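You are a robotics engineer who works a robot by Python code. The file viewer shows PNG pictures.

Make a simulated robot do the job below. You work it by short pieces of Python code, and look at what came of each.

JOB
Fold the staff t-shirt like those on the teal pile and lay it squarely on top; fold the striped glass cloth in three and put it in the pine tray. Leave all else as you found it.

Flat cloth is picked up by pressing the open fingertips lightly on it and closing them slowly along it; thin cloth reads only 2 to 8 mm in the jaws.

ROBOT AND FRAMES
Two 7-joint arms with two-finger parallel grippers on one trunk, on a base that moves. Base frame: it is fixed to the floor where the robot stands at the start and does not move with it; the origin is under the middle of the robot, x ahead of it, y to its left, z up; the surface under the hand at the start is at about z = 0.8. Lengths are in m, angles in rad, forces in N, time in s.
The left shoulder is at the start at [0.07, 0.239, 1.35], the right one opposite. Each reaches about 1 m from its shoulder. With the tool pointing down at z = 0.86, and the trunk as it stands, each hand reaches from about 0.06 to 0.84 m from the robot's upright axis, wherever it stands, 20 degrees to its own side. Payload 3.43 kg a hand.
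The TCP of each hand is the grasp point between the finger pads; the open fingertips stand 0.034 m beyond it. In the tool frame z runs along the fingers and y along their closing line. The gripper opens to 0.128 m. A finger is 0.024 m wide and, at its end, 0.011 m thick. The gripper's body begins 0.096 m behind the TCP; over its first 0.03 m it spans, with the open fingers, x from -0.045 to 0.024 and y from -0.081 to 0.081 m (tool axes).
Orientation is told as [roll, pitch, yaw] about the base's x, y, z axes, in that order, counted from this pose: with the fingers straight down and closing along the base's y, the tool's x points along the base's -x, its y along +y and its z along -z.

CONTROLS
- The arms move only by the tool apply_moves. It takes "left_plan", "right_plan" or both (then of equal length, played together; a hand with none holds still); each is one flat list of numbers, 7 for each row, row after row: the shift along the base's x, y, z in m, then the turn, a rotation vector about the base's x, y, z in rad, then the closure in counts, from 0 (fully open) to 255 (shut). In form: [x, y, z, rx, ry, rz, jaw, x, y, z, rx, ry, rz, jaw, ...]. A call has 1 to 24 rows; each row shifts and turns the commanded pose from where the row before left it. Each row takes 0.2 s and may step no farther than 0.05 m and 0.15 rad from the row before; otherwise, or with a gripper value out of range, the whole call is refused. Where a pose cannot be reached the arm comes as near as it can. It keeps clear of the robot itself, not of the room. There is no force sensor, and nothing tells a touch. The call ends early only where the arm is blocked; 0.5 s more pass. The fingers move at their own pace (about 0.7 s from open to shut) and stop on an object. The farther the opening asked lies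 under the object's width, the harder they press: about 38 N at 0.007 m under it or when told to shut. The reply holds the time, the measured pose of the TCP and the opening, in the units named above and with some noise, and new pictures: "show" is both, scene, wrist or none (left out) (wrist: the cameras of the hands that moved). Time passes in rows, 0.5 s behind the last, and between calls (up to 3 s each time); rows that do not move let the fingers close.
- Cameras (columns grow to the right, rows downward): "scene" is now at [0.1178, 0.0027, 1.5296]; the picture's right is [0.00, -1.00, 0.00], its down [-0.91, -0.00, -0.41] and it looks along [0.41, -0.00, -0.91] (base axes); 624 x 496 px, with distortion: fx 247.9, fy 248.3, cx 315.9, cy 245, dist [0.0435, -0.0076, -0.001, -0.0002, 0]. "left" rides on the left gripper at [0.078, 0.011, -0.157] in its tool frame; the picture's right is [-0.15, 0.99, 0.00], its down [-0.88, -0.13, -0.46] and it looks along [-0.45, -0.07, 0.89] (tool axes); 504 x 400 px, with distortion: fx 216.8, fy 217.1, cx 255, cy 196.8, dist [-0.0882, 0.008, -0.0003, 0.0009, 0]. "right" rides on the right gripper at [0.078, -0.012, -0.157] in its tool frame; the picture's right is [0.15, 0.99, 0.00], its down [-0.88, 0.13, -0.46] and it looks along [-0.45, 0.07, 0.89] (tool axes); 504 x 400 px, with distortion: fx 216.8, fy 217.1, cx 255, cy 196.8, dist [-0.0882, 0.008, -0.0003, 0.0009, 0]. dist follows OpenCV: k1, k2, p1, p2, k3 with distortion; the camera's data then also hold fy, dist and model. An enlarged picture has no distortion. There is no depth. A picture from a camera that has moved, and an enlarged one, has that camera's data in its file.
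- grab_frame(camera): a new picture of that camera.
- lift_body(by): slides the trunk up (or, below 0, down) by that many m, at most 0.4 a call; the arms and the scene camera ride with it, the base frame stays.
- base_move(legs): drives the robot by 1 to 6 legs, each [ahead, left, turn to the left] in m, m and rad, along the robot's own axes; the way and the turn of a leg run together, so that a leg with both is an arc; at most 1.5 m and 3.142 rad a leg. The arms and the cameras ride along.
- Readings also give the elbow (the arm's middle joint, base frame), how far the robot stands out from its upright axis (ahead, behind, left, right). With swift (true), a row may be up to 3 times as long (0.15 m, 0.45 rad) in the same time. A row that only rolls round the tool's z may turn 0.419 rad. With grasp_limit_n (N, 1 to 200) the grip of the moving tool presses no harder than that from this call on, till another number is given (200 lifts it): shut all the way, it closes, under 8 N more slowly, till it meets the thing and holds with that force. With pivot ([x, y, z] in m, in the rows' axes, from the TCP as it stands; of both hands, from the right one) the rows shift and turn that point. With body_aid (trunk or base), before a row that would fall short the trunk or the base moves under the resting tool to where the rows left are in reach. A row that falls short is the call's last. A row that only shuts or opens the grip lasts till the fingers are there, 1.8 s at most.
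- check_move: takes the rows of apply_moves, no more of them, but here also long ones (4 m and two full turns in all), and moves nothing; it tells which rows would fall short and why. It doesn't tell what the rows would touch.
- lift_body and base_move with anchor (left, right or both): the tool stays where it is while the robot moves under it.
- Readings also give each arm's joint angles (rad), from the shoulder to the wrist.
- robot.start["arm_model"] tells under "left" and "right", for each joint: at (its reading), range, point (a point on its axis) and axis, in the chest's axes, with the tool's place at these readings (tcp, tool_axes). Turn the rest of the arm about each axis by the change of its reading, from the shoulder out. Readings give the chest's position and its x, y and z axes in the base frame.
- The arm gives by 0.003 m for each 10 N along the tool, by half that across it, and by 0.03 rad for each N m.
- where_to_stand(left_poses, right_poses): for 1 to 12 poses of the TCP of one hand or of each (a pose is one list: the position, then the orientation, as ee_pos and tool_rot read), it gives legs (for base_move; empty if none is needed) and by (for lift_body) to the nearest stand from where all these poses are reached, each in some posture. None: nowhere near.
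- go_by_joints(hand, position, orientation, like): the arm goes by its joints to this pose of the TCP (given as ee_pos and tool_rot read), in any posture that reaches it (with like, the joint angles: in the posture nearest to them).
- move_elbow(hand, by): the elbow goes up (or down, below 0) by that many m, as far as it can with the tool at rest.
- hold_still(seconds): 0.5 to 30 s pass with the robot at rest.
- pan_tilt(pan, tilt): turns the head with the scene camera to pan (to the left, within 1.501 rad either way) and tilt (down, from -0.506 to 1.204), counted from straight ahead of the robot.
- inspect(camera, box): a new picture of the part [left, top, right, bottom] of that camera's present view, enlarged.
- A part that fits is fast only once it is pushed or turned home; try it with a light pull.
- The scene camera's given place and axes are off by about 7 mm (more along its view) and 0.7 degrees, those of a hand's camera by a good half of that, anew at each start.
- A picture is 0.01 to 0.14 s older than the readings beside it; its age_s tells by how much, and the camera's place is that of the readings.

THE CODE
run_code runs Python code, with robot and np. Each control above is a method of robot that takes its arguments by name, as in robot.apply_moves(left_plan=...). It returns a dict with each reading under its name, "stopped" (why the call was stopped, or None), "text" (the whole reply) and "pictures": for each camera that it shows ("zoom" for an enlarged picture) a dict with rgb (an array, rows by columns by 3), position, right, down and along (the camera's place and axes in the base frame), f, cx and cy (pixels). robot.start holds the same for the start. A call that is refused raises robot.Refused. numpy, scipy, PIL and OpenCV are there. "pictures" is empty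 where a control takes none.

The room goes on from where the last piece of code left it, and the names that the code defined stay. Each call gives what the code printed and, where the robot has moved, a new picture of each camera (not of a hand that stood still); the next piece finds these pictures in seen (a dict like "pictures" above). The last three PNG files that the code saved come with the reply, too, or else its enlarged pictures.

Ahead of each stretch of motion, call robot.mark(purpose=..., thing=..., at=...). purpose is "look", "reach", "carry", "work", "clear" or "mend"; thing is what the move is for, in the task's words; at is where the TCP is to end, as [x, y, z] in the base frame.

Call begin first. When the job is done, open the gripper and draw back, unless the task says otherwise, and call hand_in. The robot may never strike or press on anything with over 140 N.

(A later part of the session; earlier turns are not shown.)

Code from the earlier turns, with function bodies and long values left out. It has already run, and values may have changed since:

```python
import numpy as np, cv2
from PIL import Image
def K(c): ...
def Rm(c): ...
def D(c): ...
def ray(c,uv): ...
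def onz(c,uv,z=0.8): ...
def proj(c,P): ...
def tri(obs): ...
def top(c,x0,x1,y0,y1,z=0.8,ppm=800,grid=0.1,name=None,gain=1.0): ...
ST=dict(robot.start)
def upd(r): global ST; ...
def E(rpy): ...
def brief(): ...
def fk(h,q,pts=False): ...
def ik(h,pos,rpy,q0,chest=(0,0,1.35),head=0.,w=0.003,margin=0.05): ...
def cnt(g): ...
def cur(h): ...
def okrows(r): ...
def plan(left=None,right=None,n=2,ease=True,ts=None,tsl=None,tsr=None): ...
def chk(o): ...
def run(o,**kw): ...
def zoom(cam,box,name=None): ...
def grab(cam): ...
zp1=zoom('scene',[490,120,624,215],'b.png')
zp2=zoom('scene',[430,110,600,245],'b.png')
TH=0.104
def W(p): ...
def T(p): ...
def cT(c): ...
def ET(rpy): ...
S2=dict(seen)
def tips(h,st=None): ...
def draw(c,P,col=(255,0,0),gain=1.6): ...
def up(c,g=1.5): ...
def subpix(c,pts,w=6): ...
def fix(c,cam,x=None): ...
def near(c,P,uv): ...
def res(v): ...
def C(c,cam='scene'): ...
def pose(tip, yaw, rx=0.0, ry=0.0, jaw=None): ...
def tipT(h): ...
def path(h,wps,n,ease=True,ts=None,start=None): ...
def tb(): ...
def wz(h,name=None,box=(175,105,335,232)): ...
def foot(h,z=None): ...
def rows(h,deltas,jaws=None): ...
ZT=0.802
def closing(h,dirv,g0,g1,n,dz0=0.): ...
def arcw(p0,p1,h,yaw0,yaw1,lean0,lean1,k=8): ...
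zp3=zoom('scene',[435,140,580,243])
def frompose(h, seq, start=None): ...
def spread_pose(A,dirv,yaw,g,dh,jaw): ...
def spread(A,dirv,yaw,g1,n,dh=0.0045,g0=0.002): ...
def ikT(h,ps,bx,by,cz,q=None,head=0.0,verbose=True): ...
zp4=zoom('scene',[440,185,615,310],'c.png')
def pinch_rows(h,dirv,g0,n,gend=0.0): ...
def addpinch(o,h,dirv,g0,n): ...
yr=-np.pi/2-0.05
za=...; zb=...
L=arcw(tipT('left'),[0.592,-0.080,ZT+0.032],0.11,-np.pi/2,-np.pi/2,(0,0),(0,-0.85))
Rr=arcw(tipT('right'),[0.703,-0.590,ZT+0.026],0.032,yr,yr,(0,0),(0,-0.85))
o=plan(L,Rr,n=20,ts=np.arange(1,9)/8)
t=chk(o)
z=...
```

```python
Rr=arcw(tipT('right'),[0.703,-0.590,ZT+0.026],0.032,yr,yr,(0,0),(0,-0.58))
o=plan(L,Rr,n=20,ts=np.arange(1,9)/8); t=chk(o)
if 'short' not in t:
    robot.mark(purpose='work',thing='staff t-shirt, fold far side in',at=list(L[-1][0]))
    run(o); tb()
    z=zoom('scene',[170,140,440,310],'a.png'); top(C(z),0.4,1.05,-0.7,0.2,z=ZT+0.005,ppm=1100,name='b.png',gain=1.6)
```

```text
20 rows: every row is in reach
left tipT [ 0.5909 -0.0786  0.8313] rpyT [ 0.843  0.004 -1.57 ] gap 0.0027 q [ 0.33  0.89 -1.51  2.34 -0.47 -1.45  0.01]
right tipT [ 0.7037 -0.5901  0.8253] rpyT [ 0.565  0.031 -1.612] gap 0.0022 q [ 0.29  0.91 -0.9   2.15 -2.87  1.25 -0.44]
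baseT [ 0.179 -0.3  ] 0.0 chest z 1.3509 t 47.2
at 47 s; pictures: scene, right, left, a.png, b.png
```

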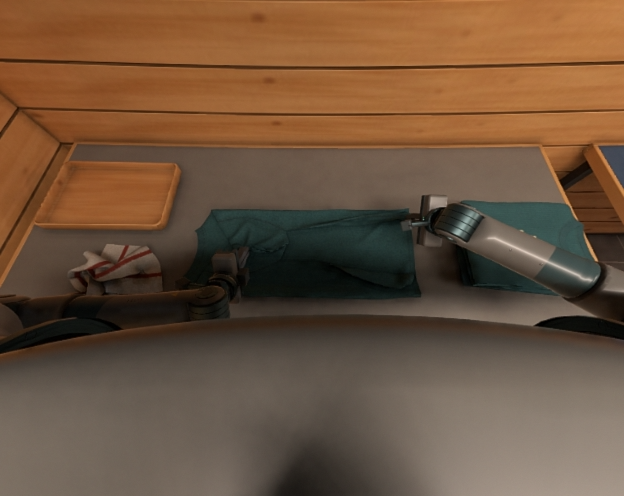

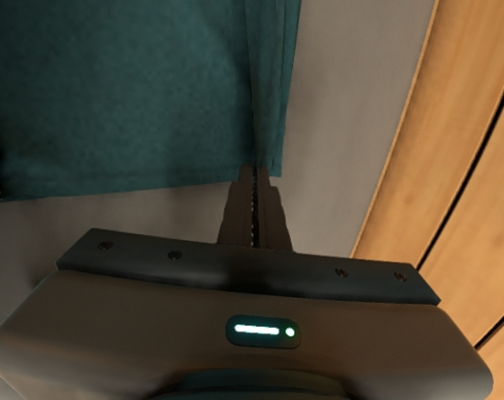

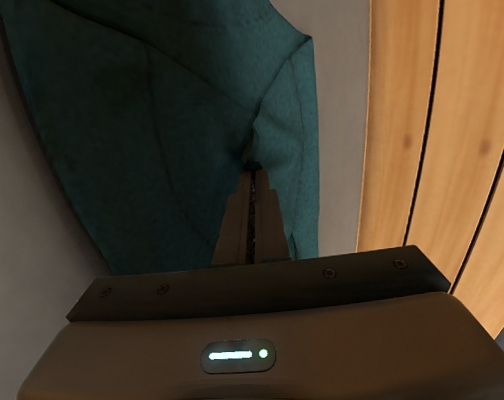

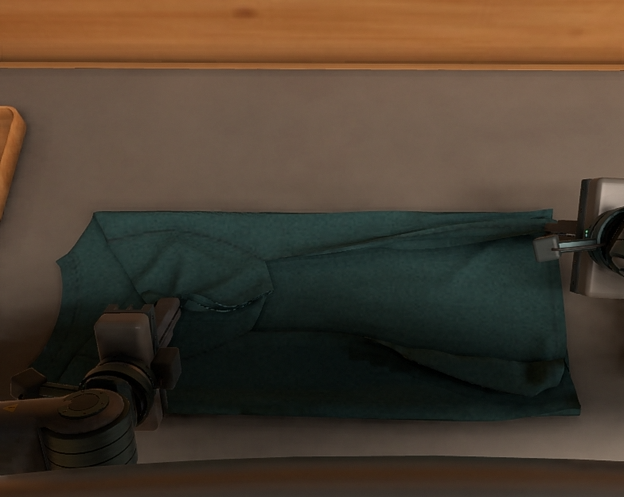

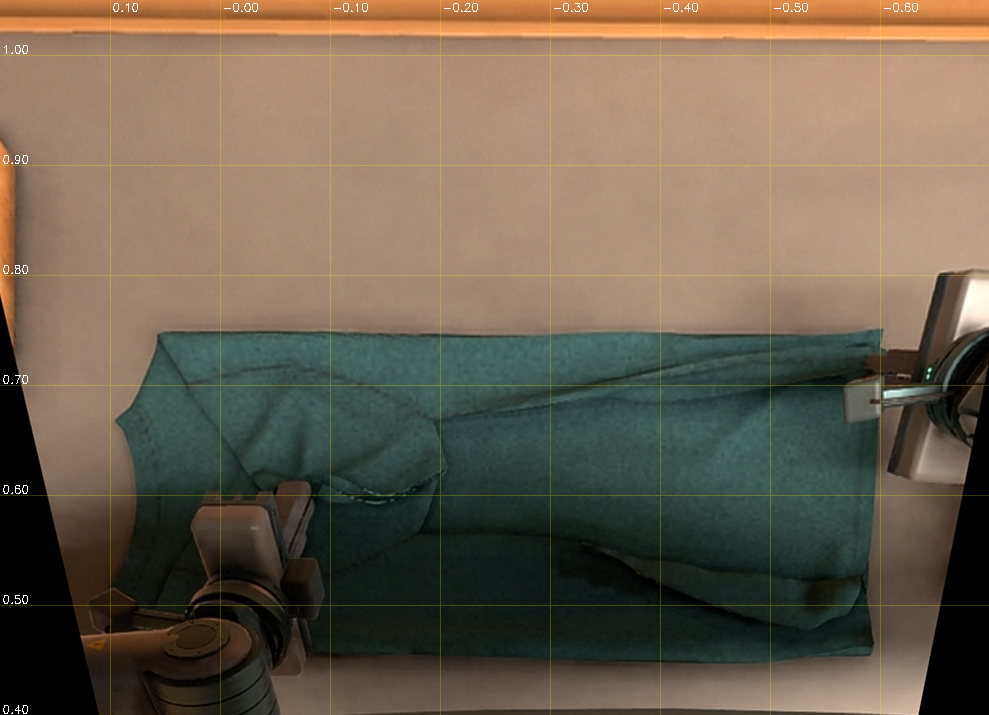

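```python
L=[pose([0.566,-0.078,ZT+0.022],-np.pi/2,0,-0.85)]
Rr=[pose([0.658,-0.590,ZT+0.018],yr,0,-0.47)]
o=plan(L,Rr,n=6); t=chk(o)
if 'short' not in t:
    robot.mark(purpose='work',thing='staff t-shirt, fold far side in',at=list(L[-1][0]))
    run(o); tb()
    z=zoom('scene',[170,140,440,310],'a.png'); top(C(z),0.4,1.05,-0.7,0.2,z=ZT+0.005,ppm=1100,name='b.png',gain=1.8)
    za=wz('left',box=(150,20,380,200)); zb=wz('right',box=(150,20,380,200))
    Image.fromarray(np.hstack([up(za,2.2),up(zb,1.9)])).save('c.png')
```

```text
6 rows: right hand would fall short: row 1 (row 1: joint 5 at its end (1 is at the shoulder); short by 0.006 m and 0.017 rad; another posture of the arm reaches the last pose; with body_aid the robot looks for a place from which the rows are in reach)
at 47 s; pictures: scene
```

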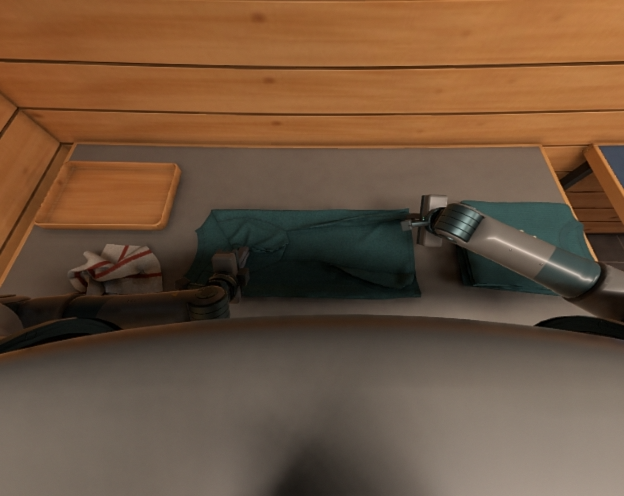

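```python
L=[pose([0.586,-0.078,ZT+0.028],-np.pi/2,0,-0.85),pose([0.566,-0.078,ZT+0.022],-np.pi/2,0,-0.85)]
Rr=[pose([0.697,-0.590,ZT+0.024],yr,0,-0.47),pose([0.658,-0.590,ZT+0.018],yr,0,-0.40)]
o=plan(L,Rr,n=6,ease=False,ts=[1/6,1]); t=chk(o)
if 'short' not in t:
    robot.mark(purpose='work',thing='staff t-shirt, fold far side in',at=list(L[-1][0]))
    run(o); tb()
    z=zoom('scene',[170,140,440,310],'a.png'); top(C(z),0.4,1.05,-0.7,0.2,z=ZT+0.005,ppm=1100,name='b.png',gain=1.8)
    za=wz('left',box=(150,20,380,200)); zb=wz('right',box=(150,20,380,200))
    Image.fromarray(np.hstack([up(za,2.2),up(zb,1.9)])).save('c.png')
```

```text
6 rows: every row is in reach
left tipT [ 0.5657 -0.0768  0.8243] rpyT [ 0.85  -0.006 -1.57 ] gap 0.0029 q [ 0.27  0.9  -1.52  2.35 -0.55 -1.45  0.04]
right tipT [ 0.6543 -0.59    0.8193] rpyT [ 0.411  0.018 -1.615] gap 0.0022 q [ 0.3   0.93 -0.91  2.21 -2.73  1.36 -0.45]
baseT [ 0.179 -0.3  ] 0.0 chest z 1.3509 t 49.2
at 49 s; pictures: scene, right, left, a.png, b.png, c.png
```

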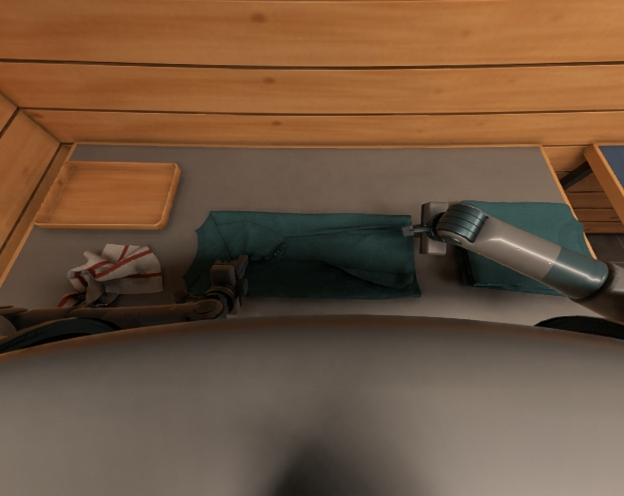

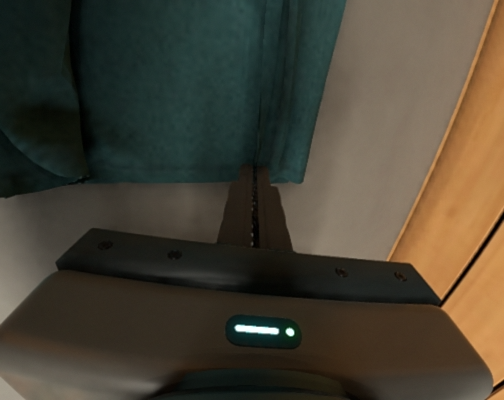

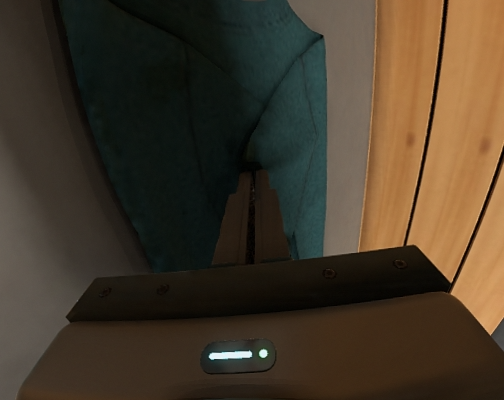

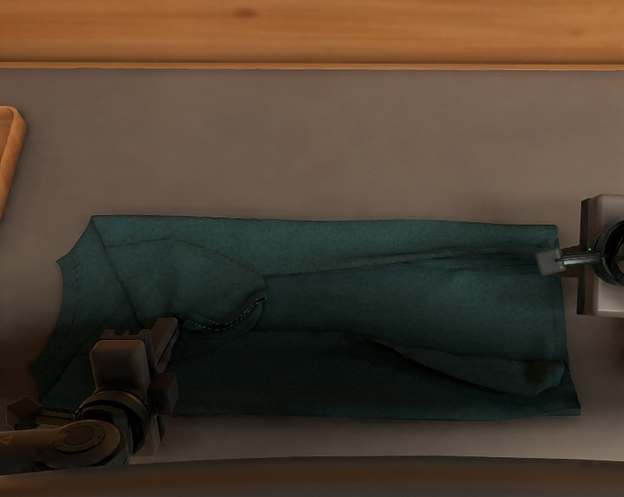

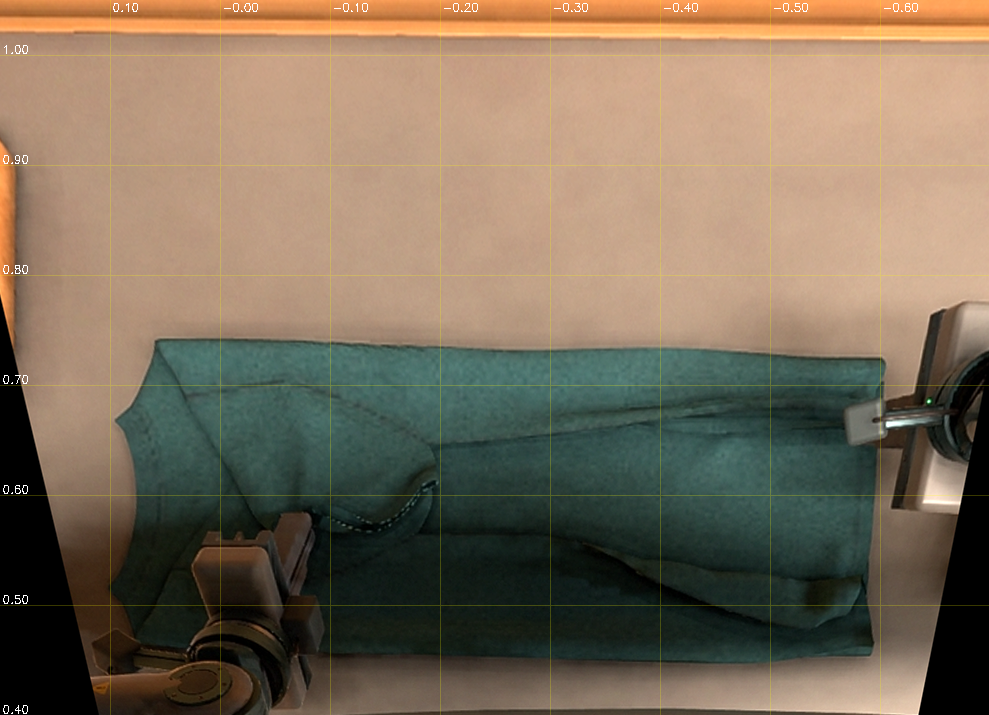

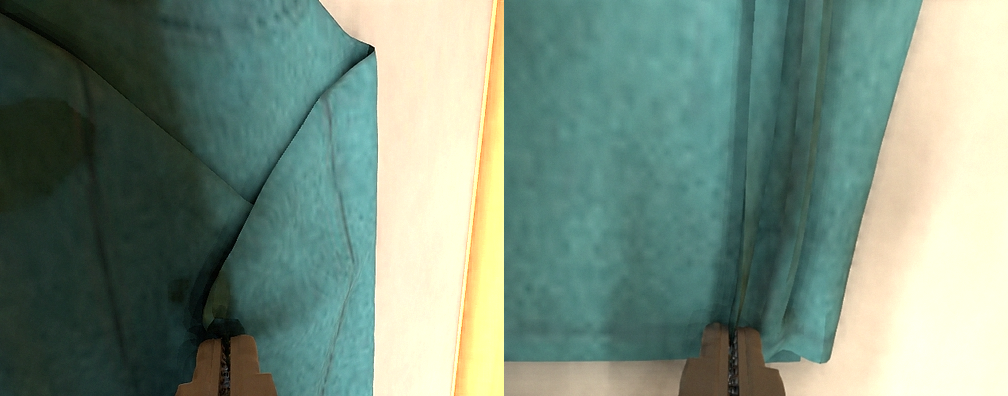

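```python
robot.mark(purpose='clear',thing='staff t-shirt, far side',at=list(pose([0.55,-0.03,0.90],0)[0]))
L=[pose([0.563,-0.077,ZT+0.024],-np.pi/2,0,-0.8,cnt(0.022)),pose([0.525,-0.077,ZT+0.036],-np.pi/2,0,-0.55,cnt(0.03)),pose([0.55,-0.03,0.90],-np.pi/2+0.2,0,0,cnt(0.036))]
Rr=[pose([0.653,-0.590,ZT+0.018],yr,0,-0.36,cnt(0.022)),pose([0.612,-0.590,ZT+0.026],yr,0,-0.2,cnt(0.03)),pose([0.60,-0.56,0.90],-1.25,0,0,cnt(0.036))]
o=plan(L,Rr,n=12,ease=False,ts=[3/12,7/12,1]); t=chk(o)
if 'short' not in t:
    run(o); tb()
    z=zoom('scene',[170,140,440,310]); Image.fromarray(up(z,1.8)).save('a.png'); top(C(z),0.4,0.85,-0.7,0.2,z=ZT+0.005,ppm=1100,name='b.png',gain=1.8)
```

```text
12 rows: left hand would fall short: row 8, 9, 10, 11, 12 (row 8: joint 4 at its end (1 is at the shoulder); short by 0.008 m and 0.087 rad; another posture of the arm reaches the last pose; with body_aid the robot looks for a place from which the rows are in reach)
at 49 s; pictures: scene
```

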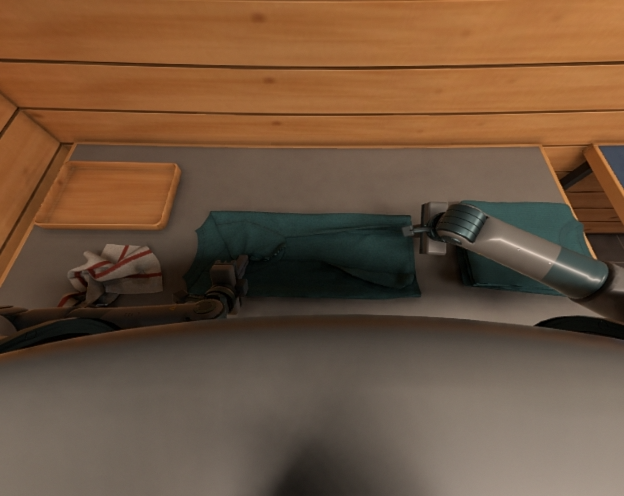

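```python
L=[pose([0.563,-0.077,ZT+0.024],-np.pi/2,0,-0.8,cnt(0.022)),pose([0.535,-0.077,ZT+0.032],-np.pi/2,0,-0.68,cnt(0.03)),pose([0.545,-0.06,ZT+0.055],-np.pi/2,0,-0.15,cnt(0.03)),pose([0.59,0.03,0.885],-np.pi/2+0.3,0,0,cnt(0.036))]
Rr=[pose([0.653,-0.590,ZT+0.018],yr,0,-0.36,cnt(0.022)),pose([0.622,-0.590,ZT+0.024],yr,0,-0.25,cnt(0.03)),pose([0.605,-0.585,ZT+0.05],yr,0,-0.1,cnt(0.03)),pose([0.60,-0.56,0.885],-1.25,0,0,cnt(0.036))]
o=plan(L,Rr,n=13,ease=False,ts=[3/13,6/13,10/13,1]); t=chk(o)
if 'short' not in t:
    robot.mark(purpose='clear',thing='staff t-shirt, far side',at=list(L[-1][0]))
    run(o); tb()
    z=zoom('scene',[170,140,440,310]); Image.fromarray(up(z,1.8)).save('a.png'); top(C(z),0.4,0.85,-0.7,0.2,z=ZT+0.005,ppm=1100,name='b.png',gain=1.8)
```

```text
13 rows: every row is in reach
left tipT [0.5912 0.03   0.8854] rpyT [-0.004 -0.002 -1.272] gap 0.0357 q [ 0.7   1.1  -1.14  2.24  1.06 -1.51 -0.2 ]
right tipT [ 0.6018 -0.5595  0.8844] rpyT [ 0.007 -0.005 -1.249] gap 0.0363 q [ 0.58  0.88 -0.95  2.26 -2.17  1.74 -0.76]
baseT [ 0.179 -0.3  ] 0.0 chest z 1.3504 t 52.4
at 52 s; pictures: scene, right, left, a.png, b.png
```

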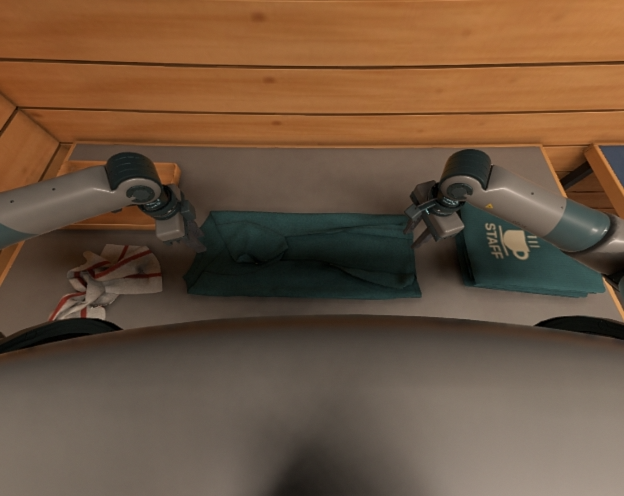

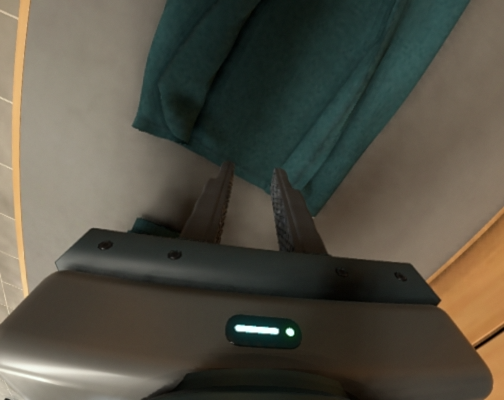

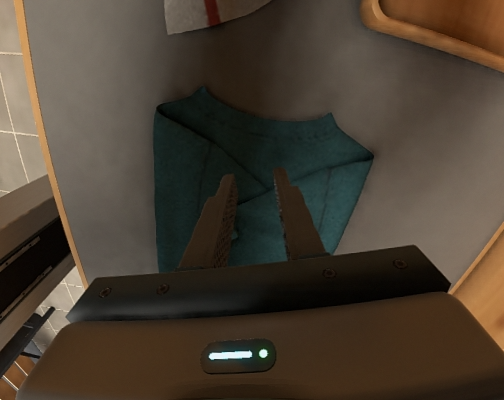

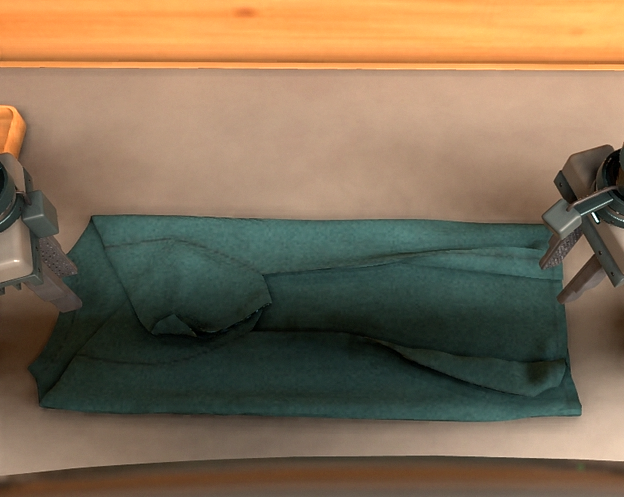

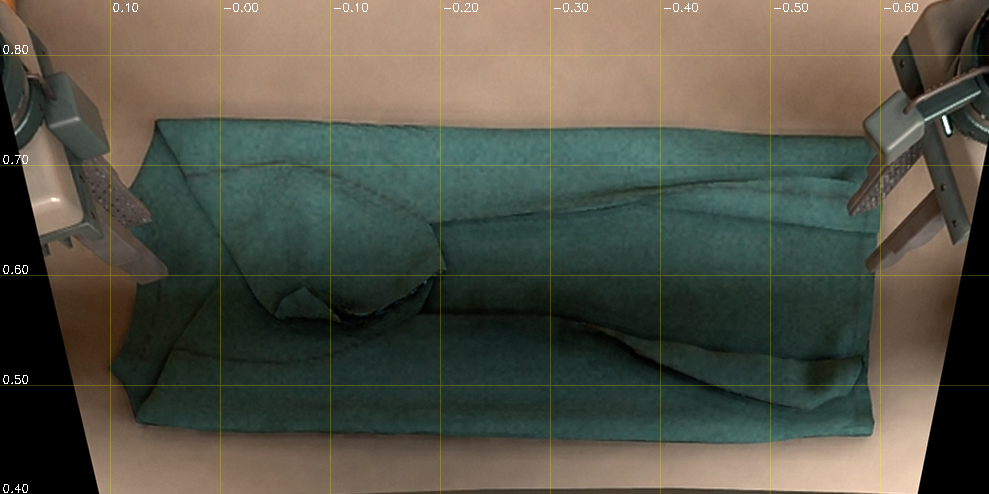

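```python
zb=zoom('right',[230,20,430,225]); Image.fromarray(up(zb,2.0)).save('a.png')
z2=zoom('scene',[320,205,430,305]); z1=zoom('scene',[180,205,300,305]); Image.fromarray(np.hstack([up(z1,2.2),up(z2,2.2)])).save('b.png')
za=zoom('left',[140,70,390,270]); Image.fromarray(up(za,2.2)).save('c.png')
```

```text
at 52 s; pictures: a.png, b.png, c.png
```

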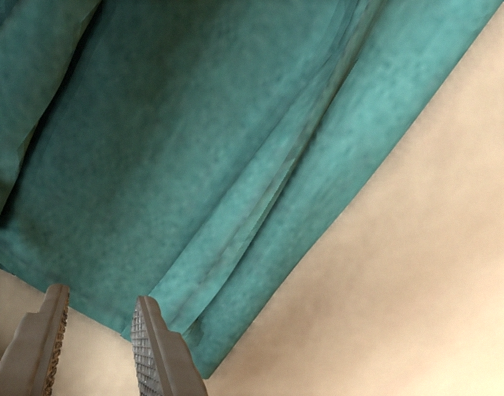

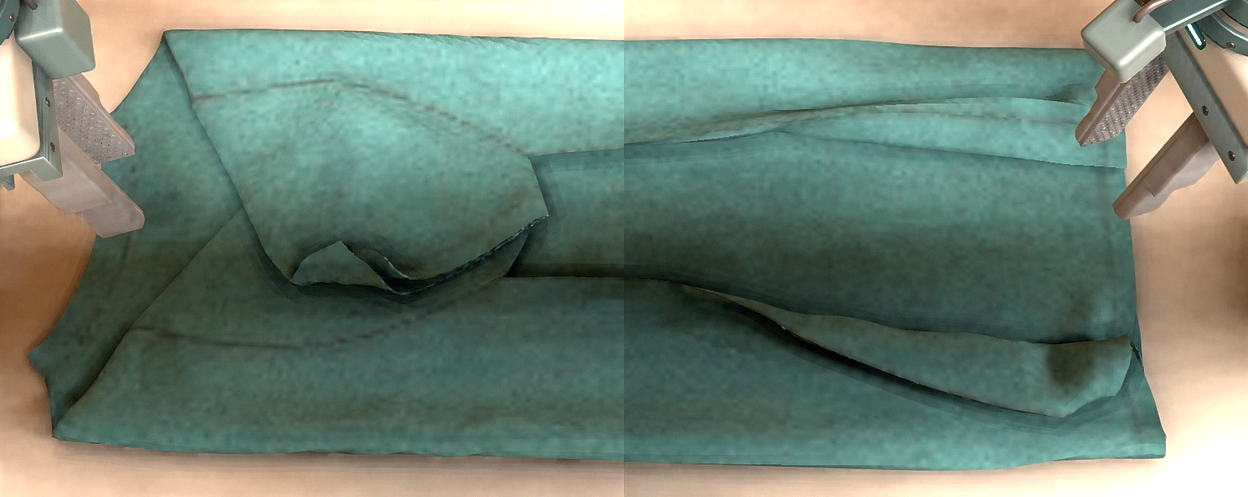

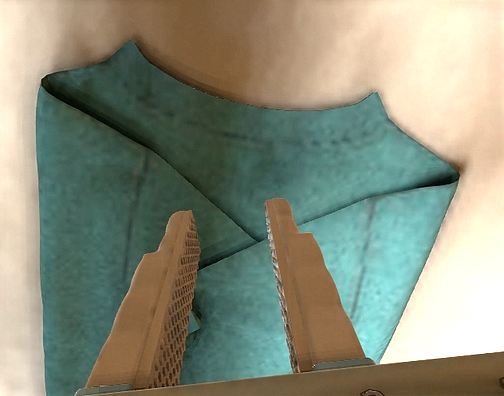

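```python
c2=C(S2['scene'])
for z_ in(0.0,0.04):print('right foot',onz(c2,[(450,315),(470,306),(530,294)],z_),'blue foot',onz(c2,[(497,317),(610,294)],z_),'left',onz(c2,[(168,313),(150,305),(85,292)],z_))
print('table right edge',onz(c2,[(610,288),(524,109)],0.8))
print('pile pts')
for a,b in [((207,186),(170,160)),((576,166),(518,166))]: print(tri([(C(zp1),a),(C(zp4),b)]))
print(tri([(C(zp2),(158,222)),(C(zp4),(170,160))]))
Image.fromarray(np.hstack([top(C(zp3),0.42,0.8,-1.12,-0.68,z=0.85,ppm=1400,gain=1.5,grid=0.05),top(C(zp4),0.42,0.8,-1.12,-0.68,z=0.85,ppm=1400,gain=1.5,grid=0.05)])).save('a.png')
Image.fromarray(cv2.resize(up(S2['scene'],1.4)[250:340,420:624],None,fx=5,fy=5,interpolation=cv2.INTER_CUBIC)).save('b.png')
```

```text
right foot [[ 0.32401437 -1.07820813  0.        ]
 [ 0.37707689 -1.20607638  0.        ]
 [ 0.45162092 -1.57336813  0.        ]] blue foot [[ 0.31583521 -1.34269332  0.        ]
 [ 0.4555727  -2.02542894  0.        ]] left [[ 3.35020284e-01  5.82984608e-01  0.00000000e+00]
 [ 3.82424629e-01  6.99667140e-01  0.00000000e+00]
 [ 4.63377008e-01  1.10224642e+00 -2.22044605e-16]]
right foot [[ 0.31815362 -1.05763409  0.04      ]
 [ 0.36981962 -1.18213706  0.04      ]
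 [ 0.44240178 -1.53976232  0.04      ]] blue foot [[ 0.31018972 -1.31515847  0.04      ]
 [ 0.44624956 -1.97992566  0.04      ]] left [[0.32886987 0.55983888 0.04      ]
 [0.37502662 0.67345053 0.04      ]
 [0.45384847 1.06543461 0.04      ]]
table right edge [[ 0.28614366 -1.12324915  0.8       ]
 [ 1.0105395  -1.12226881  0.8       ]]
pile pts
(array([ 0.66727503, -0.80401904,  0.85026427]), [0.0006253973079964639, 0.0006253973079964107])
(array([ 0.67381182, -1.10569301,  0.82767086]), [3.3394166854591395e-05, 3.3394166854601214e-05])
(array([ 0.67046666, -0.80797944,  0.84577065]), [0.0006904560580122351, 0.0006904560580122155])
at 52 s; pictures: a.png, b.png
```

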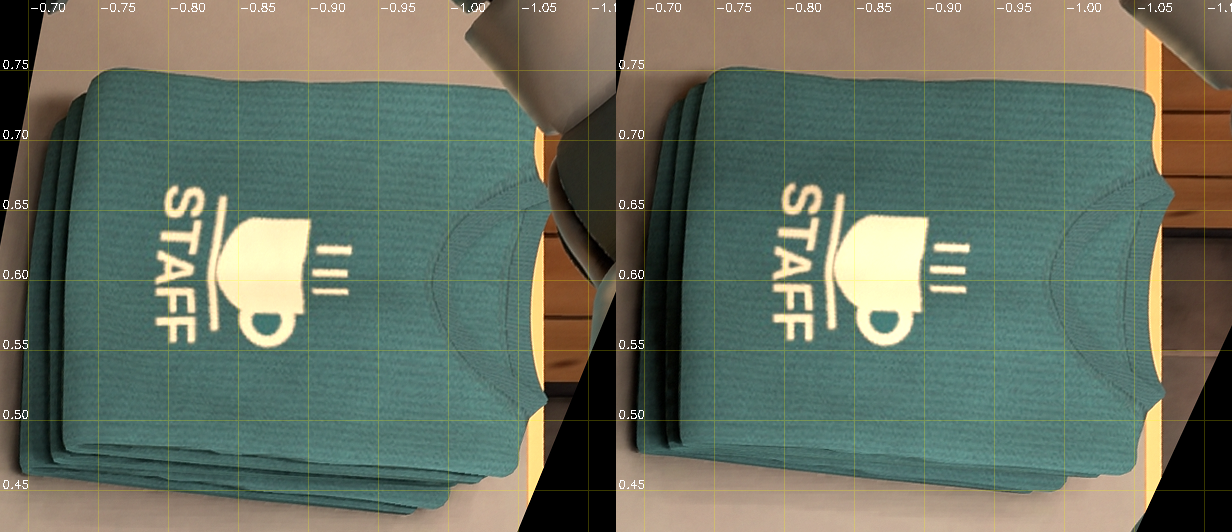

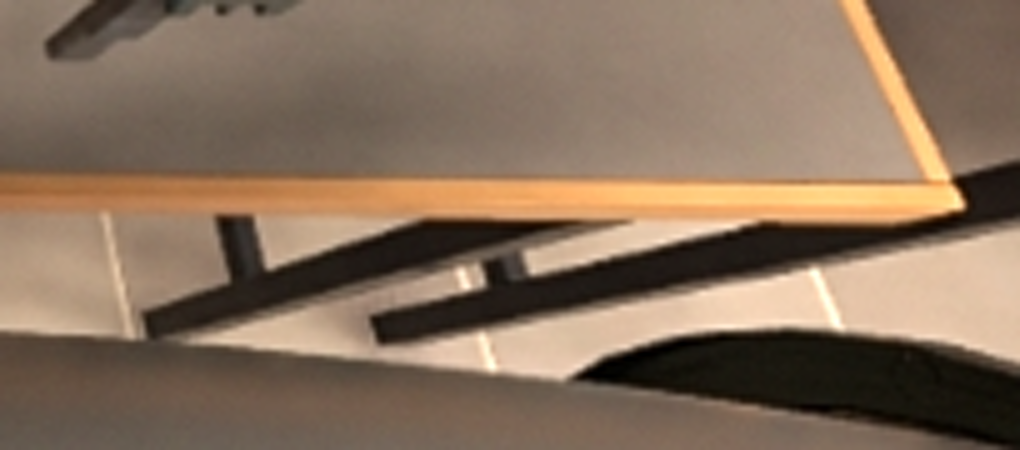

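```python
def segd(a,b,c,d):
    s=np.linspace(0,1,12)[:,None]; P=a+(b-a)*s; Q=c+(d-c)*s
    return np.min(np.linalg.norm(P[:,None]-Q[None],axis=2))
def caps(h,q):
    t,A,P=fk(h,q,True); cam=t+A@np.array([0.078,0,-0.157]); b=t+A@np.array([-0.01,0,-0.115])
    return [(P[1],P[3],0.065),(P[3],P[4],0.06),(P[4],P[5],0.048),(P[5],b,0.048),(b-0.05*A[:,1],b+0.05*A[:,1],0.036),(cam,cam,0.028),(b,t+0.034*A[:,2],0.02)]
def clear(qL,qR):
    a=caps('left',qL);b=caps('right',qR)
    return min(segd(x[0],x[1],y[0],y[1])-x[2]-y[2] for x in a for y in b)
def evalp(PL,PR,bx,by,hd,cz,q0=None):
    oL=ikT('left',PL,bx,by,cz,head=hd,verbose=False,q=None if q0 is None else q0[0]);oR=ikT('right',PR,bx,by,cz,head=hd,verbose=False,q=None if q0 is None else q0[1])
    return (np.round([x[0]+0.1*x[1] for x in oL],3),np.round([x[0]+0.1*x[1] for x in oR],3),np.round([clear(a[2],b[2]) for a,b in zip(oL,oR)],3),oL,oR)
Ys=[-0.57,-0.43,-0.27,-0.11,0.03]; Zs=[0.802,0.97,1.07,0.97,0.83]
PL=[pose([0.70+0.003*i,y,z_],0) for i,(y,z_) in enumerate(zip(Ys,Zs))]; PR=[pose([0.469+0.003*i,y,z_],0) for i,(y,z_) in enumerate(zip(Ys,Zs))]
for st in [(0.179,-0.30,0,1.35),(0.15,-0.33,0,1.35),(0.179,-0.33,0,1.42),(0.15,-0.3,-0.25,1.35),(0.15,-0.22,-0.35,1.35),(0.15,-0.25,-0.2,1.35)]:
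    e=evalp(PL,PR,*st); print(st,e[:3])
```

```text
(0.179, -0.3, 0, 1.35) (array([0.017, 0.   , 0.   , 0.   , 0.   ]), array([0.   , 0.042, 0.   , 0.   , 0.045]), array([0.065, 0.033, 0.046, 0.07 , 0.074]))
(0.15, -0.33, 0, 1.35) (array([0.004, 0.   , 0.   , 0.   , 0.   ]), array([0.   , 0.012, 0.   , 0.   , 0.067]), array([0.068, 0.06 , 0.057, 0.07 , 0.082]))
(0.179, -0.33, 0, 1.42) (array([0.01, 0.  , 0.  , 0.  , 0.  ]), array([0.   , 0.004, 0.   , 0.   , 0.066]), array([0.066, 0.067, 0.057, 0.07 , 0.085]))
(0.15, -0.3, -0.25, 1.35) (array([0., 0., 0., 0., 0.]), array([0.   , 0.   , 0.   , 0.021, 0.105]), array([0.07 , 0.07 , 0.07 , 0.069, 0.111]))
(0.15, -0.22, -0.35, 1.35) (array([0., 0., 0., 0., 0.]), array([0.   , 0.   , 0.   , 0.   , 0.066]), array([0.07 , 0.07 , 0.07 , 0.07 , 0.101]))
(0.15, -0.25, -0.2, 1.35) (array([0.001, 0.   , 0.   , 0.   , 0.   ]), array([0.   , 0.   , 0.   , 0.   , 0.055]), array([0.069, 0.07 , 0.07 , 0.07 , 0.087]))
at 52 s; pictures: none, as the robot has not moved
```

```python
for st,le in [((0.15,-0.22,-0.35,1.35),0),((0.15,-0.22,-0.35,1.35),0.3),((0.13,-0.16,-0.3,1.30),0),((0.13,-0.2,-0.2,1.30),0),((0.13,-0.22,-0.2,1.28),0.2),((0.15,-0.2,-0.25,1.32),0.15)]:
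    PR=[pose([0.469+0.003*i,y,z_],0,le*i/4) for i,(y,z_) in enumerate(zip(Ys,Zs))]
    e=evalp(PL,PR,*st); print(st,le,e[:3]); print('  L0',np.round(e[3][0][2],2),'R4',np.round(e[4][-1][2],2))
print('carry')
Y2=[-0.9,-1.08,-1.08,-0.92,-0.76];Z2=[1.2,1.2,1.15,1.0,0.87]
QL=[pose([0.715,y,z_],0) for y,z_ in zip(Y2,Z2)];QR=[pose([0.495,y,z_],0) for y,z_ in zip(Y2,Z2)]
for st in [(0.15,-0.68,-0.35,1.35),(0.15,-0.70,-0.25,1.35),(0.15,-0.68,-0.5,1.35),(0.15,-0.68,-0.35,1.45)]:
    e=evalp(QL,QR,*st); print(st,e[:3]); print('  L1',np.round(e[3][1][2],2),'R1',np.round(e[4][1][2],2))
```

```text
(0.15, -0.22, -0.35, 1.35) 0 (array([0., 0., 0., 0., 0.]), array([0.   , 0.   , 0.   , 0.   , 0.066]), array([0.07 , 0.07 , 0.07 , 0.07 , 0.101]))
  L0 [ 0.95 -0.25 -1.11  0.73  0.74 -1.48  1.23] R4 [ 0.57 -0.35 -1.57  1.55 -2.55  1.71 -1.74]
(0.15, -0.22, -0.35, 1.35) 0.3 (array([0., 0., 0., 0., 0.]), array([0.   , 0.   , 0.   , 0.   , 0.004]), array([0.07 , 0.071, 0.073, 0.076, 0.082]))
  L0 [ 0.95 -0.25 -1.11  0.73  0.74 -1.48  1.23] R4 [ 0.62 -0.35 -1.58  1.52 -2.45  1.5  -1.74]
(0.13, -0.16, -0.3, 1.3) 0 (array([0.032, 0.   , 0.   , 0.   , 0.   ]), array([0.   , 0.   , 0.   , 0.   , 0.019]), array([0.061, 0.07 , 0.07 , 0.07 , 0.073]))
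  L0 [ 1.2  -0.35 -1.56  0.59  1.25 -1.29  1.27] R4 [ 0.82 -0.35 -1.57  1.59 -2.29  1.78 -1.59]
(0.13, -0.2, -0.2, 1.3) 0 (array([0.032, 0.   , 0.   , 0.   , 0.   ]), array([0.   , 0.   , 0.   , 0.   , 0.023]), array([0.061, 0.07 , 0.07 , 0.07 , 0.073]))
  L0 [ 1.18 -0.35 -1.57  0.69  1.22 -1.32  1.28] R4 [ 0.86 -0.35 -1.57  1.55 -2.25  1.73 -1.52]
(0.13, -0.22, -0.2, 1.28) 0.2 (array([0.015, 0.   , 0.   , 0.   , 0.   ]), array([0., 0., 0., 0., 0.]), array([0.065, 0.07 , 0.071, 0.073, 0.075]))
  L0 [ 1.21 -0.35 -1.56  0.69  1.25 -1.37  1.27] R4 [ 0.99 -0.35 -1.64  1.58 -2.14  1.51 -1.42]
(0.15, -0.2, -0.25, 1.32) 0.15 (array([0.016, 0.   , 0.   , 0.   , 0.   ]), array([0.   , 0.   , 0.   , 0.   , 0.001]), array([0.065, 0.07 , 0.071, 0.071, 0.073]))
  L0 [ 1.14 -0.35 -1.56  0.65  1.2  -1.32  1.29] R4 [ 0.77 -0.35 -1.59  1.57 -2.34  1.66 -1.56]
carry
(0.15, -0.68, -0.35, 1.35) (array([0., 0., 0., 0., 0.]), array([0., 0., 0., 0., 0.]), array([0.059, 0.059, 0.059, 0.059, 0.059]))
  L1 [ 1.65 -0.32 -1.25  0.68  1.39 -1.81  1.34] R1 [ 1.47  0.87 -1.06  2.2  -1.36  1.96 -2.14]
(0.15, -0.7, -0.25, 1.35) (array([0.   , 0.008, 0.005, 0.   , 0.   ]), array([0., 0., 0., 0., 0.]), array([0.059, 0.056, 0.057, 0.059, 0.059]))
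  L1 [ 1.77 -0.35 -1.55  0.71  1.73 -1.66  1.33] R1 [ 1.45  0.96 -1.02  2.29 -1.31  1.96 -2.03]
(0.15, -0.68, -0.5, 1.35) (array([0., 0., 0., 0., 0.]), array([0., 0., 0., 0., 0.]), array([0.059, 0.059, 0.059, 0.059, 0.059]))
  L1 [ 1.62 -0.06 -1.26  0.97  1.44 -1.85  1.52] R1 [ 1.49  0.68 -1.11  2.09 -1.41  1.96 -2.22]
(0.15, -0.68, -0.35, 1.45) (array([0., 0., 0., 0., 0.]), array([0., 0., 0., 0., 0.]), array([0.059, 0.059, 0.059, 0.059, 0.059]))
  L1 [ 1.45 -0.3  -1.19  0.77  1.19 -1.77  1.36] R1 [ 1.21  0.89 -1.05  2.25 -1.6   1.89 -2.19]
at 52 s; pictures: none, as the robot has not moved
```

```python
def baseT():
    b=ST['robot x, y, heading']; return np.r_[T([b[0],b[1],0])[:2],b[2]-TH]
def leg(X,Y,H,b=None):
    b=baseT() if b is None else b
    d=np.array([X,Y])-b[:2]; c,s=np.cos(b[2]),np.sin(b[2]); d=np.array([c*d[0]+s*d[1],-s*d[0]+c*d[1]]); w=H-b[2]
    if abs(w)>1e-3:
        V=np.array([[np.sin(w),-(1-np.cos(w))],[1-np.cos(w),np.sin(w)]])/w; d=np.linalg.solve(V,d)
    else: w=0.
    return [float(d[0]),float(d[1]),float(w)]
PL=[pose(p,0) for p in([0.70,-0.57,0.80],[0.70,-0.47,0.91],[0.705,-0.36,0.98])];PR=[pose(p,0) for p in([0.469,-0.57,0.80],[0.469,-0.47,0.91],[0.474,-0.36,0.98])]
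e=evalp(PL,PR,0.14,-0.31,-0.3,1.35); print(e[:3])
PL=[pose(p,0,-l) for p,l in(([0.708,-0.16,0.98],0.1),([0.71,-0.06,0.90],0.15),([0.712,0.04,0.83],0.2))];PR=[pose(p,0,-l) for p,l in(([0.477,-0.16,0.98],0.1),([0.48,-0.06,0.90],0.15),([0.482,0.04,0.83],0.2))]
for B in[(0.14,-0.11,-0.3),(0.12,-0.09,-0.3),(0.12,-0.09,-0.15)]:
    e2=evalp(PL,PR,*B,1.35,q0=(e[3][-1][2],e[4][-1][2])); print(B,e2[:3])
robot.mark(purpose='reach',thing='staff t-shirt, hem corners',at=list(pose([0.70,-0.572,0.84],0)[0]))
upd(robot.base_move(legs=[leg(0.14,-0.31,-0.3)])); tb()
L=[pose([0.70,-0.40,0.885],-0.3,jaw=cnt(0.04)),pose([0.703,-0.575,0.845],-0.03,jaw=cnt(0.04))]
Rr=[pose([0.465,-0.62,0.875],-0.5,jaw=cnt(0.04)),pose([0.469,-0.568,0.845],-0.03,jaw=cnt(0.04))]
o=plan(L,Rr,n=10,ts=[0.65,1]); t=chk(o)
if 'short' not in t: run(o); tb()
```

```text
(array([0., 0., 0.]), array([0., 0., 0.]), array([0.07, 0.07, 0.07]))
(0.14, -0.11, -0.3) (array([0., 0., 0.]), array([0.   , 0.   , 0.021]), array([0.07 , 0.069, 0.075]))
(0.12, -0.09, -0.3) (array([0., 0., 0.]), array([0.   , 0.   , 0.009]), array([0.07 , 0.069, 0.071]))
(0.12, -0.09, -0.15) (array([0., 0., 0.]), array([0., 0., 0.]), array([0.07 , 0.069, 0.069]))
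left tipT [ 0.6309 -0.1164  0.8854] rpyT [-1.000e-03  1.000e-03 -1.568e+00] gap 0.0357 q [ 0.7   1.1  -1.14  2.24  1.06 -1.51 -0.2 ]
right tipT [ 0.4663 -0.6826  0.8858] rpyT [ 6.000e-03 -1.000e-03 -1.552e+00] gap 0.0363 q [ 0.58  0.88 -0.95  2.26 -2.17  1.74 -0.76]
baseT [ 0.144 -0.31 ] -0.298 chest z 1.351 t 54.2
15 rows: every row is in reach
left tipT [ 0.7035 -0.5759  0.8451] rpyT [ 0.008  0.001 -0.033] gap 0.0407 q [ 0.93 -0.05 -1.14  1.18  0.8  -1.68  1.31]
right tipT [ 0.4693 -0.5693  0.8441] rpyT [ 0.002 -0.002 -0.03 ] gap 0.0403 q [ 0.76  0.68 -1.36  2.23 -2.26  1.68 -1.96]
baseT [ 0.144 -0.31 ] -0.298 chest z 1.3501 t 57.8
at 58 s; pictures: scene, right, left
```

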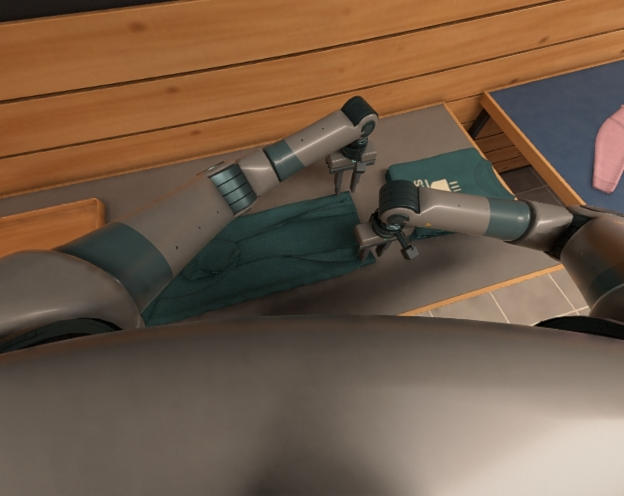

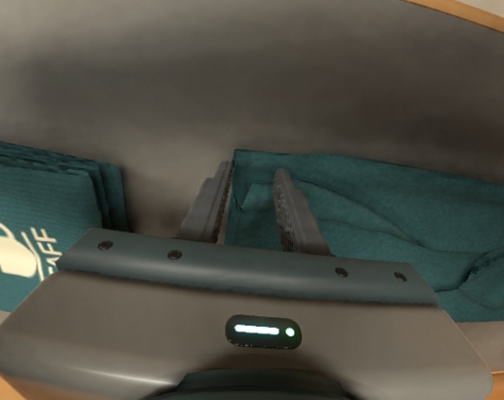

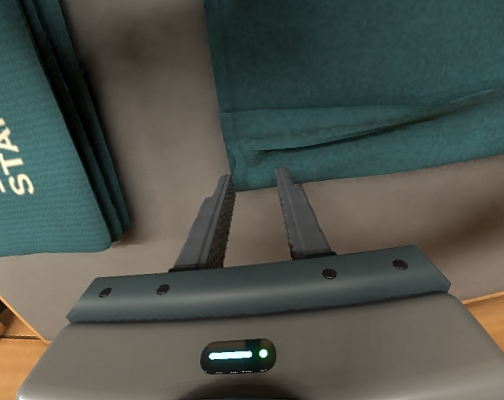

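```python
za=wz('left',box=(180,90,360,232)); zb=wz('right',box=(180,110,360,252))
Image.fromarray(np.hstack([draw(C(za,'left'),foot('left',0.805),gain=1.9),draw(C(zb,'right'),foot('right',0.805),gain=1.9)])).save('a.png')
print(np.round(T(tips('left')),3)[[0,2,4,6]],np.round(T(tips('right')),3)[[0,2,4,6]])
a=top(C(za,'left'),0.62,0.76,-0.64,-0.48,z=0.806,ppm=3000,gain=1.9,grid=0.02);b=top(C(zb,'right'),0.42,0.56,-0.64,-0.48,z=0.806,ppm=3000,gain=1.9,grid=0.02)
Image.fromarray(np.hstack([a[:419],b[:419]])).save('b.png')
```

```text
[[ 0.715 -0.597  0.845]
 [ 0.691 -0.596  0.845]
 [ 0.716 -0.556  0.845]
 [ 0.692 -0.555  0.845]] [[ 0.481 -0.59   0.844]
 [ 0.457 -0.589  0.844]
 [ 0.482 -0.55   0.844]
 [ 0.458 -0.549  0.844]]
at 58 s; pictures: a.png, b.png
```

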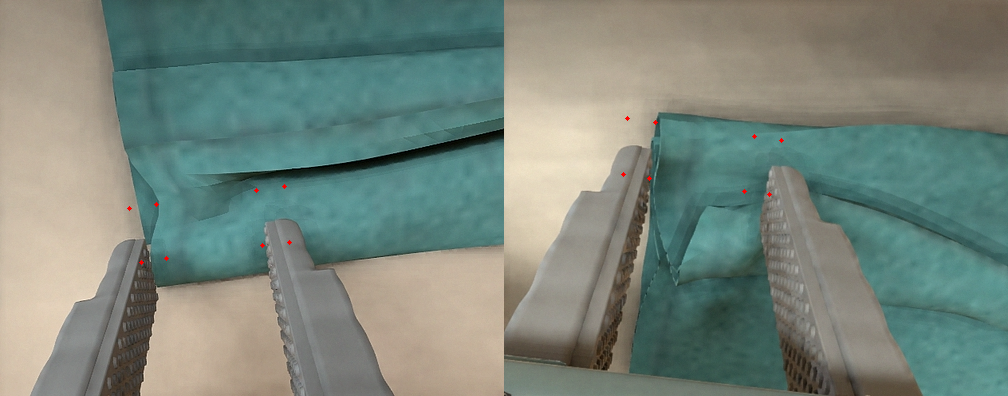

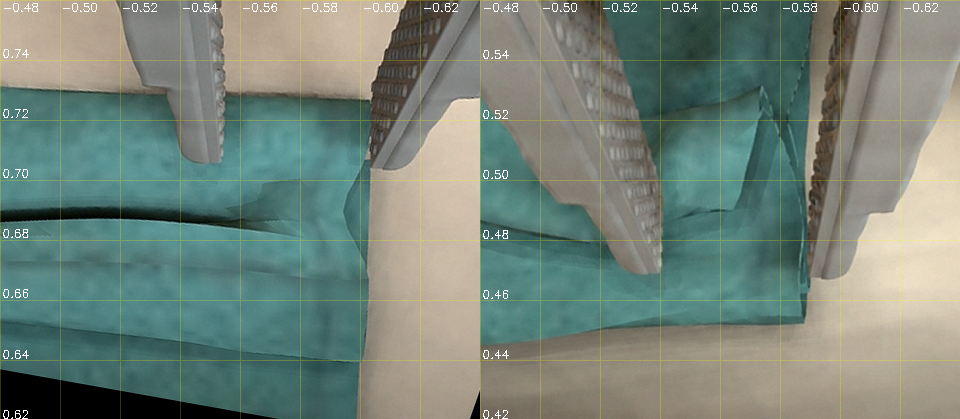

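```python
L=[pose([0.707,-0.574,0.815],-0.03),pose([0.707,-0.574,0.801],-0.03)]
Rr=[pose([0.466,-0.562,0.815],-0.03),pose([0.466,-0.562,0.801],-0.03)]
o=plan(L,Rr,n=5,ts=[0.6,1])
addpinch(o,'left',[0.03,1],0.04,6); addpinch(o,'right',[0.03,1],0.04,6)
t=chk(o)
if 'short' not in t:
    robot.mark(purpose='reach',thing='staff t-shirt, pinch the hem corners',at=list(L[-1][0]))
    run(o); tb()
    za=wz('left'); zb=wz('right')
    Image.fromarray(np.hstack([up(za,1.9),up(zb,1.9)])).save('a.png')
```

```text
13 rows: every row is in reach
left tipT [ 0.7085 -0.5573  0.8049] rpyT [-0.015 -0.004 -0.031] gap 0.0072 q [ 0.88 -0.   -1.17  1.16  0.79 -1.58  1.28]
right tipT [ 0.4668 -0.5431  0.8039] rpyT [-0.    -0.005 -0.03 ] gap 0.0053 q [ 0.7   0.61 -1.4   2.16 -2.35  1.65 -1.96]
baseT [ 0.144 -0.31 ] -0.298 chest z 1.3498 t 65.3
at 65 s; pictures: scene, right, left, a.png
```

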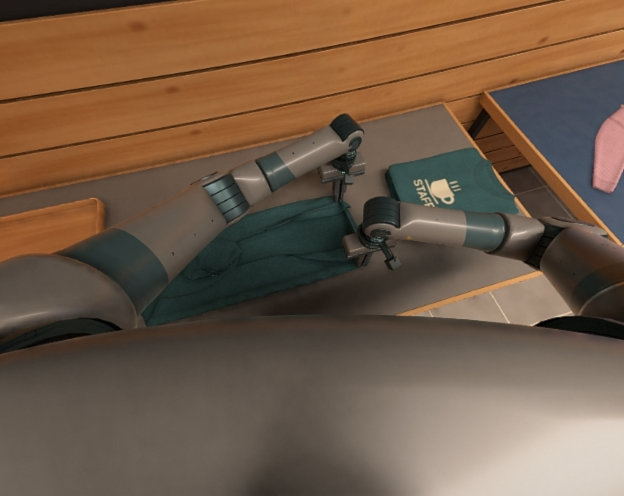

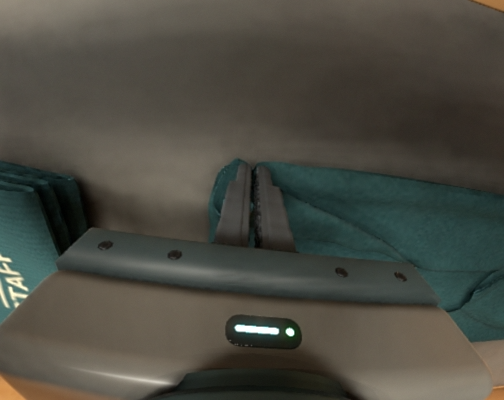

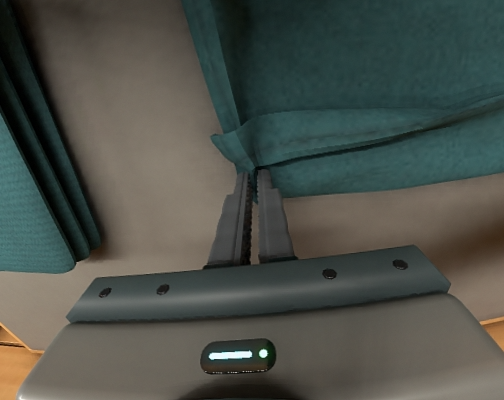

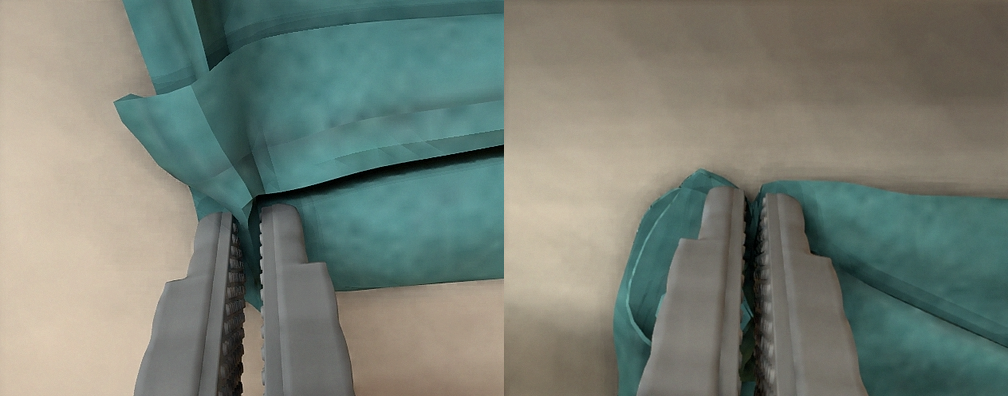

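```python
l=tipT('left');r_=tipT('right')
L=[pose(l+[0.001,0.03,0.035],-0.03),pose(l+[0.004,0.185,0.178],-0.03)]
Rr=[pose(r_+[0.001,0.03,0.035],-0.03),pose(r_+[0.004,0.185,0.178],-0.03)]
o=plan(L,Rr,n=11); t=chk(o)
if 'short' not in t:
    robot.mark(purpose='work',thing='staff t-shirt, fold hem up to the collar',at=list(pose([0.72,0.03,0.835],0)[0]))
    run(o); tb()
```

```text
11 rows: every row is in reach
left tipT [ 0.7114 -0.3693  0.9788] rpyT [ 0.005  0.    -0.03 ] gap 0.007 q [ 1.17  0.5  -1.3   1.86  1.25 -1.74  1.55]
right tipT [ 0.4722 -0.3558  0.9786] rpyT [-0.002  0.005 -0.025] gap 0.0029 q [ 1.25  0.1  -1.62  2.24 -1.87  1.71 -1.28]
baseT [ 0.144 -0.31 ] -0.298 chest z 1.3498 t 68.8
at 69 s; pictures: scene, right, left
```

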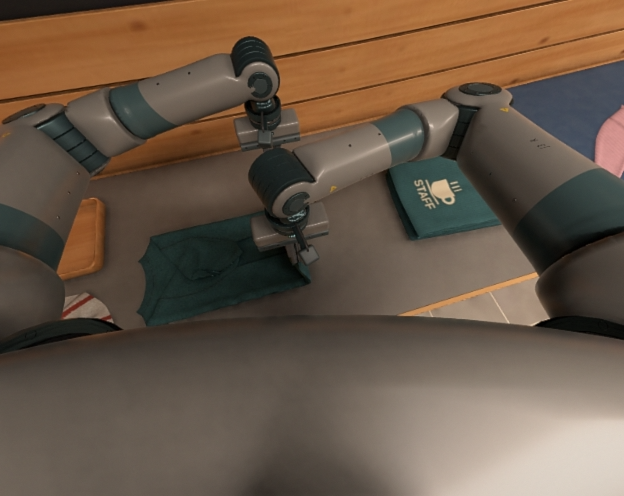

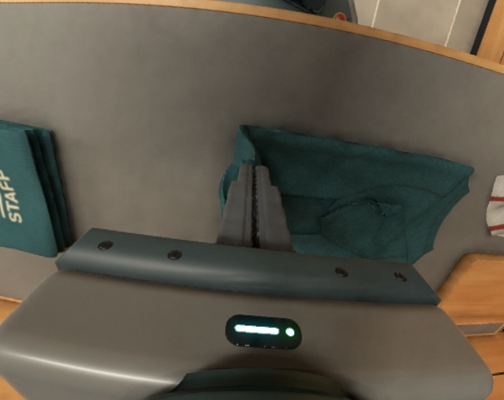

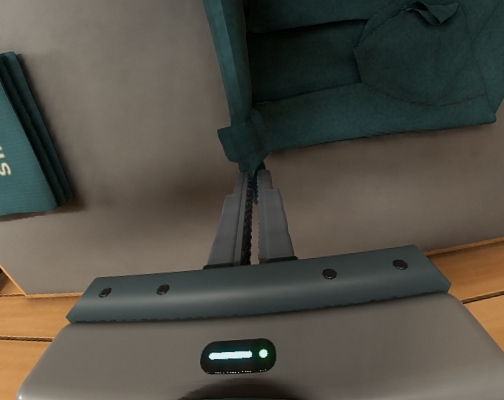

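```python
za=wz('left'); zb=wz('right',box=(195,115,315,235))
Image.fromarray(np.hstack([up(za,2.1),up(zb,2.3)])).save('a.png')
z=zoom('scene',[240,205,340,300]); Image.fromarray(up(z,2.0)).save('b.png')
print(robot.hold_still(seconds=0.5)['right_finger_gap'])
```

```text
0.0029
at 70 s; pictures: scene, a.png, b.png
```

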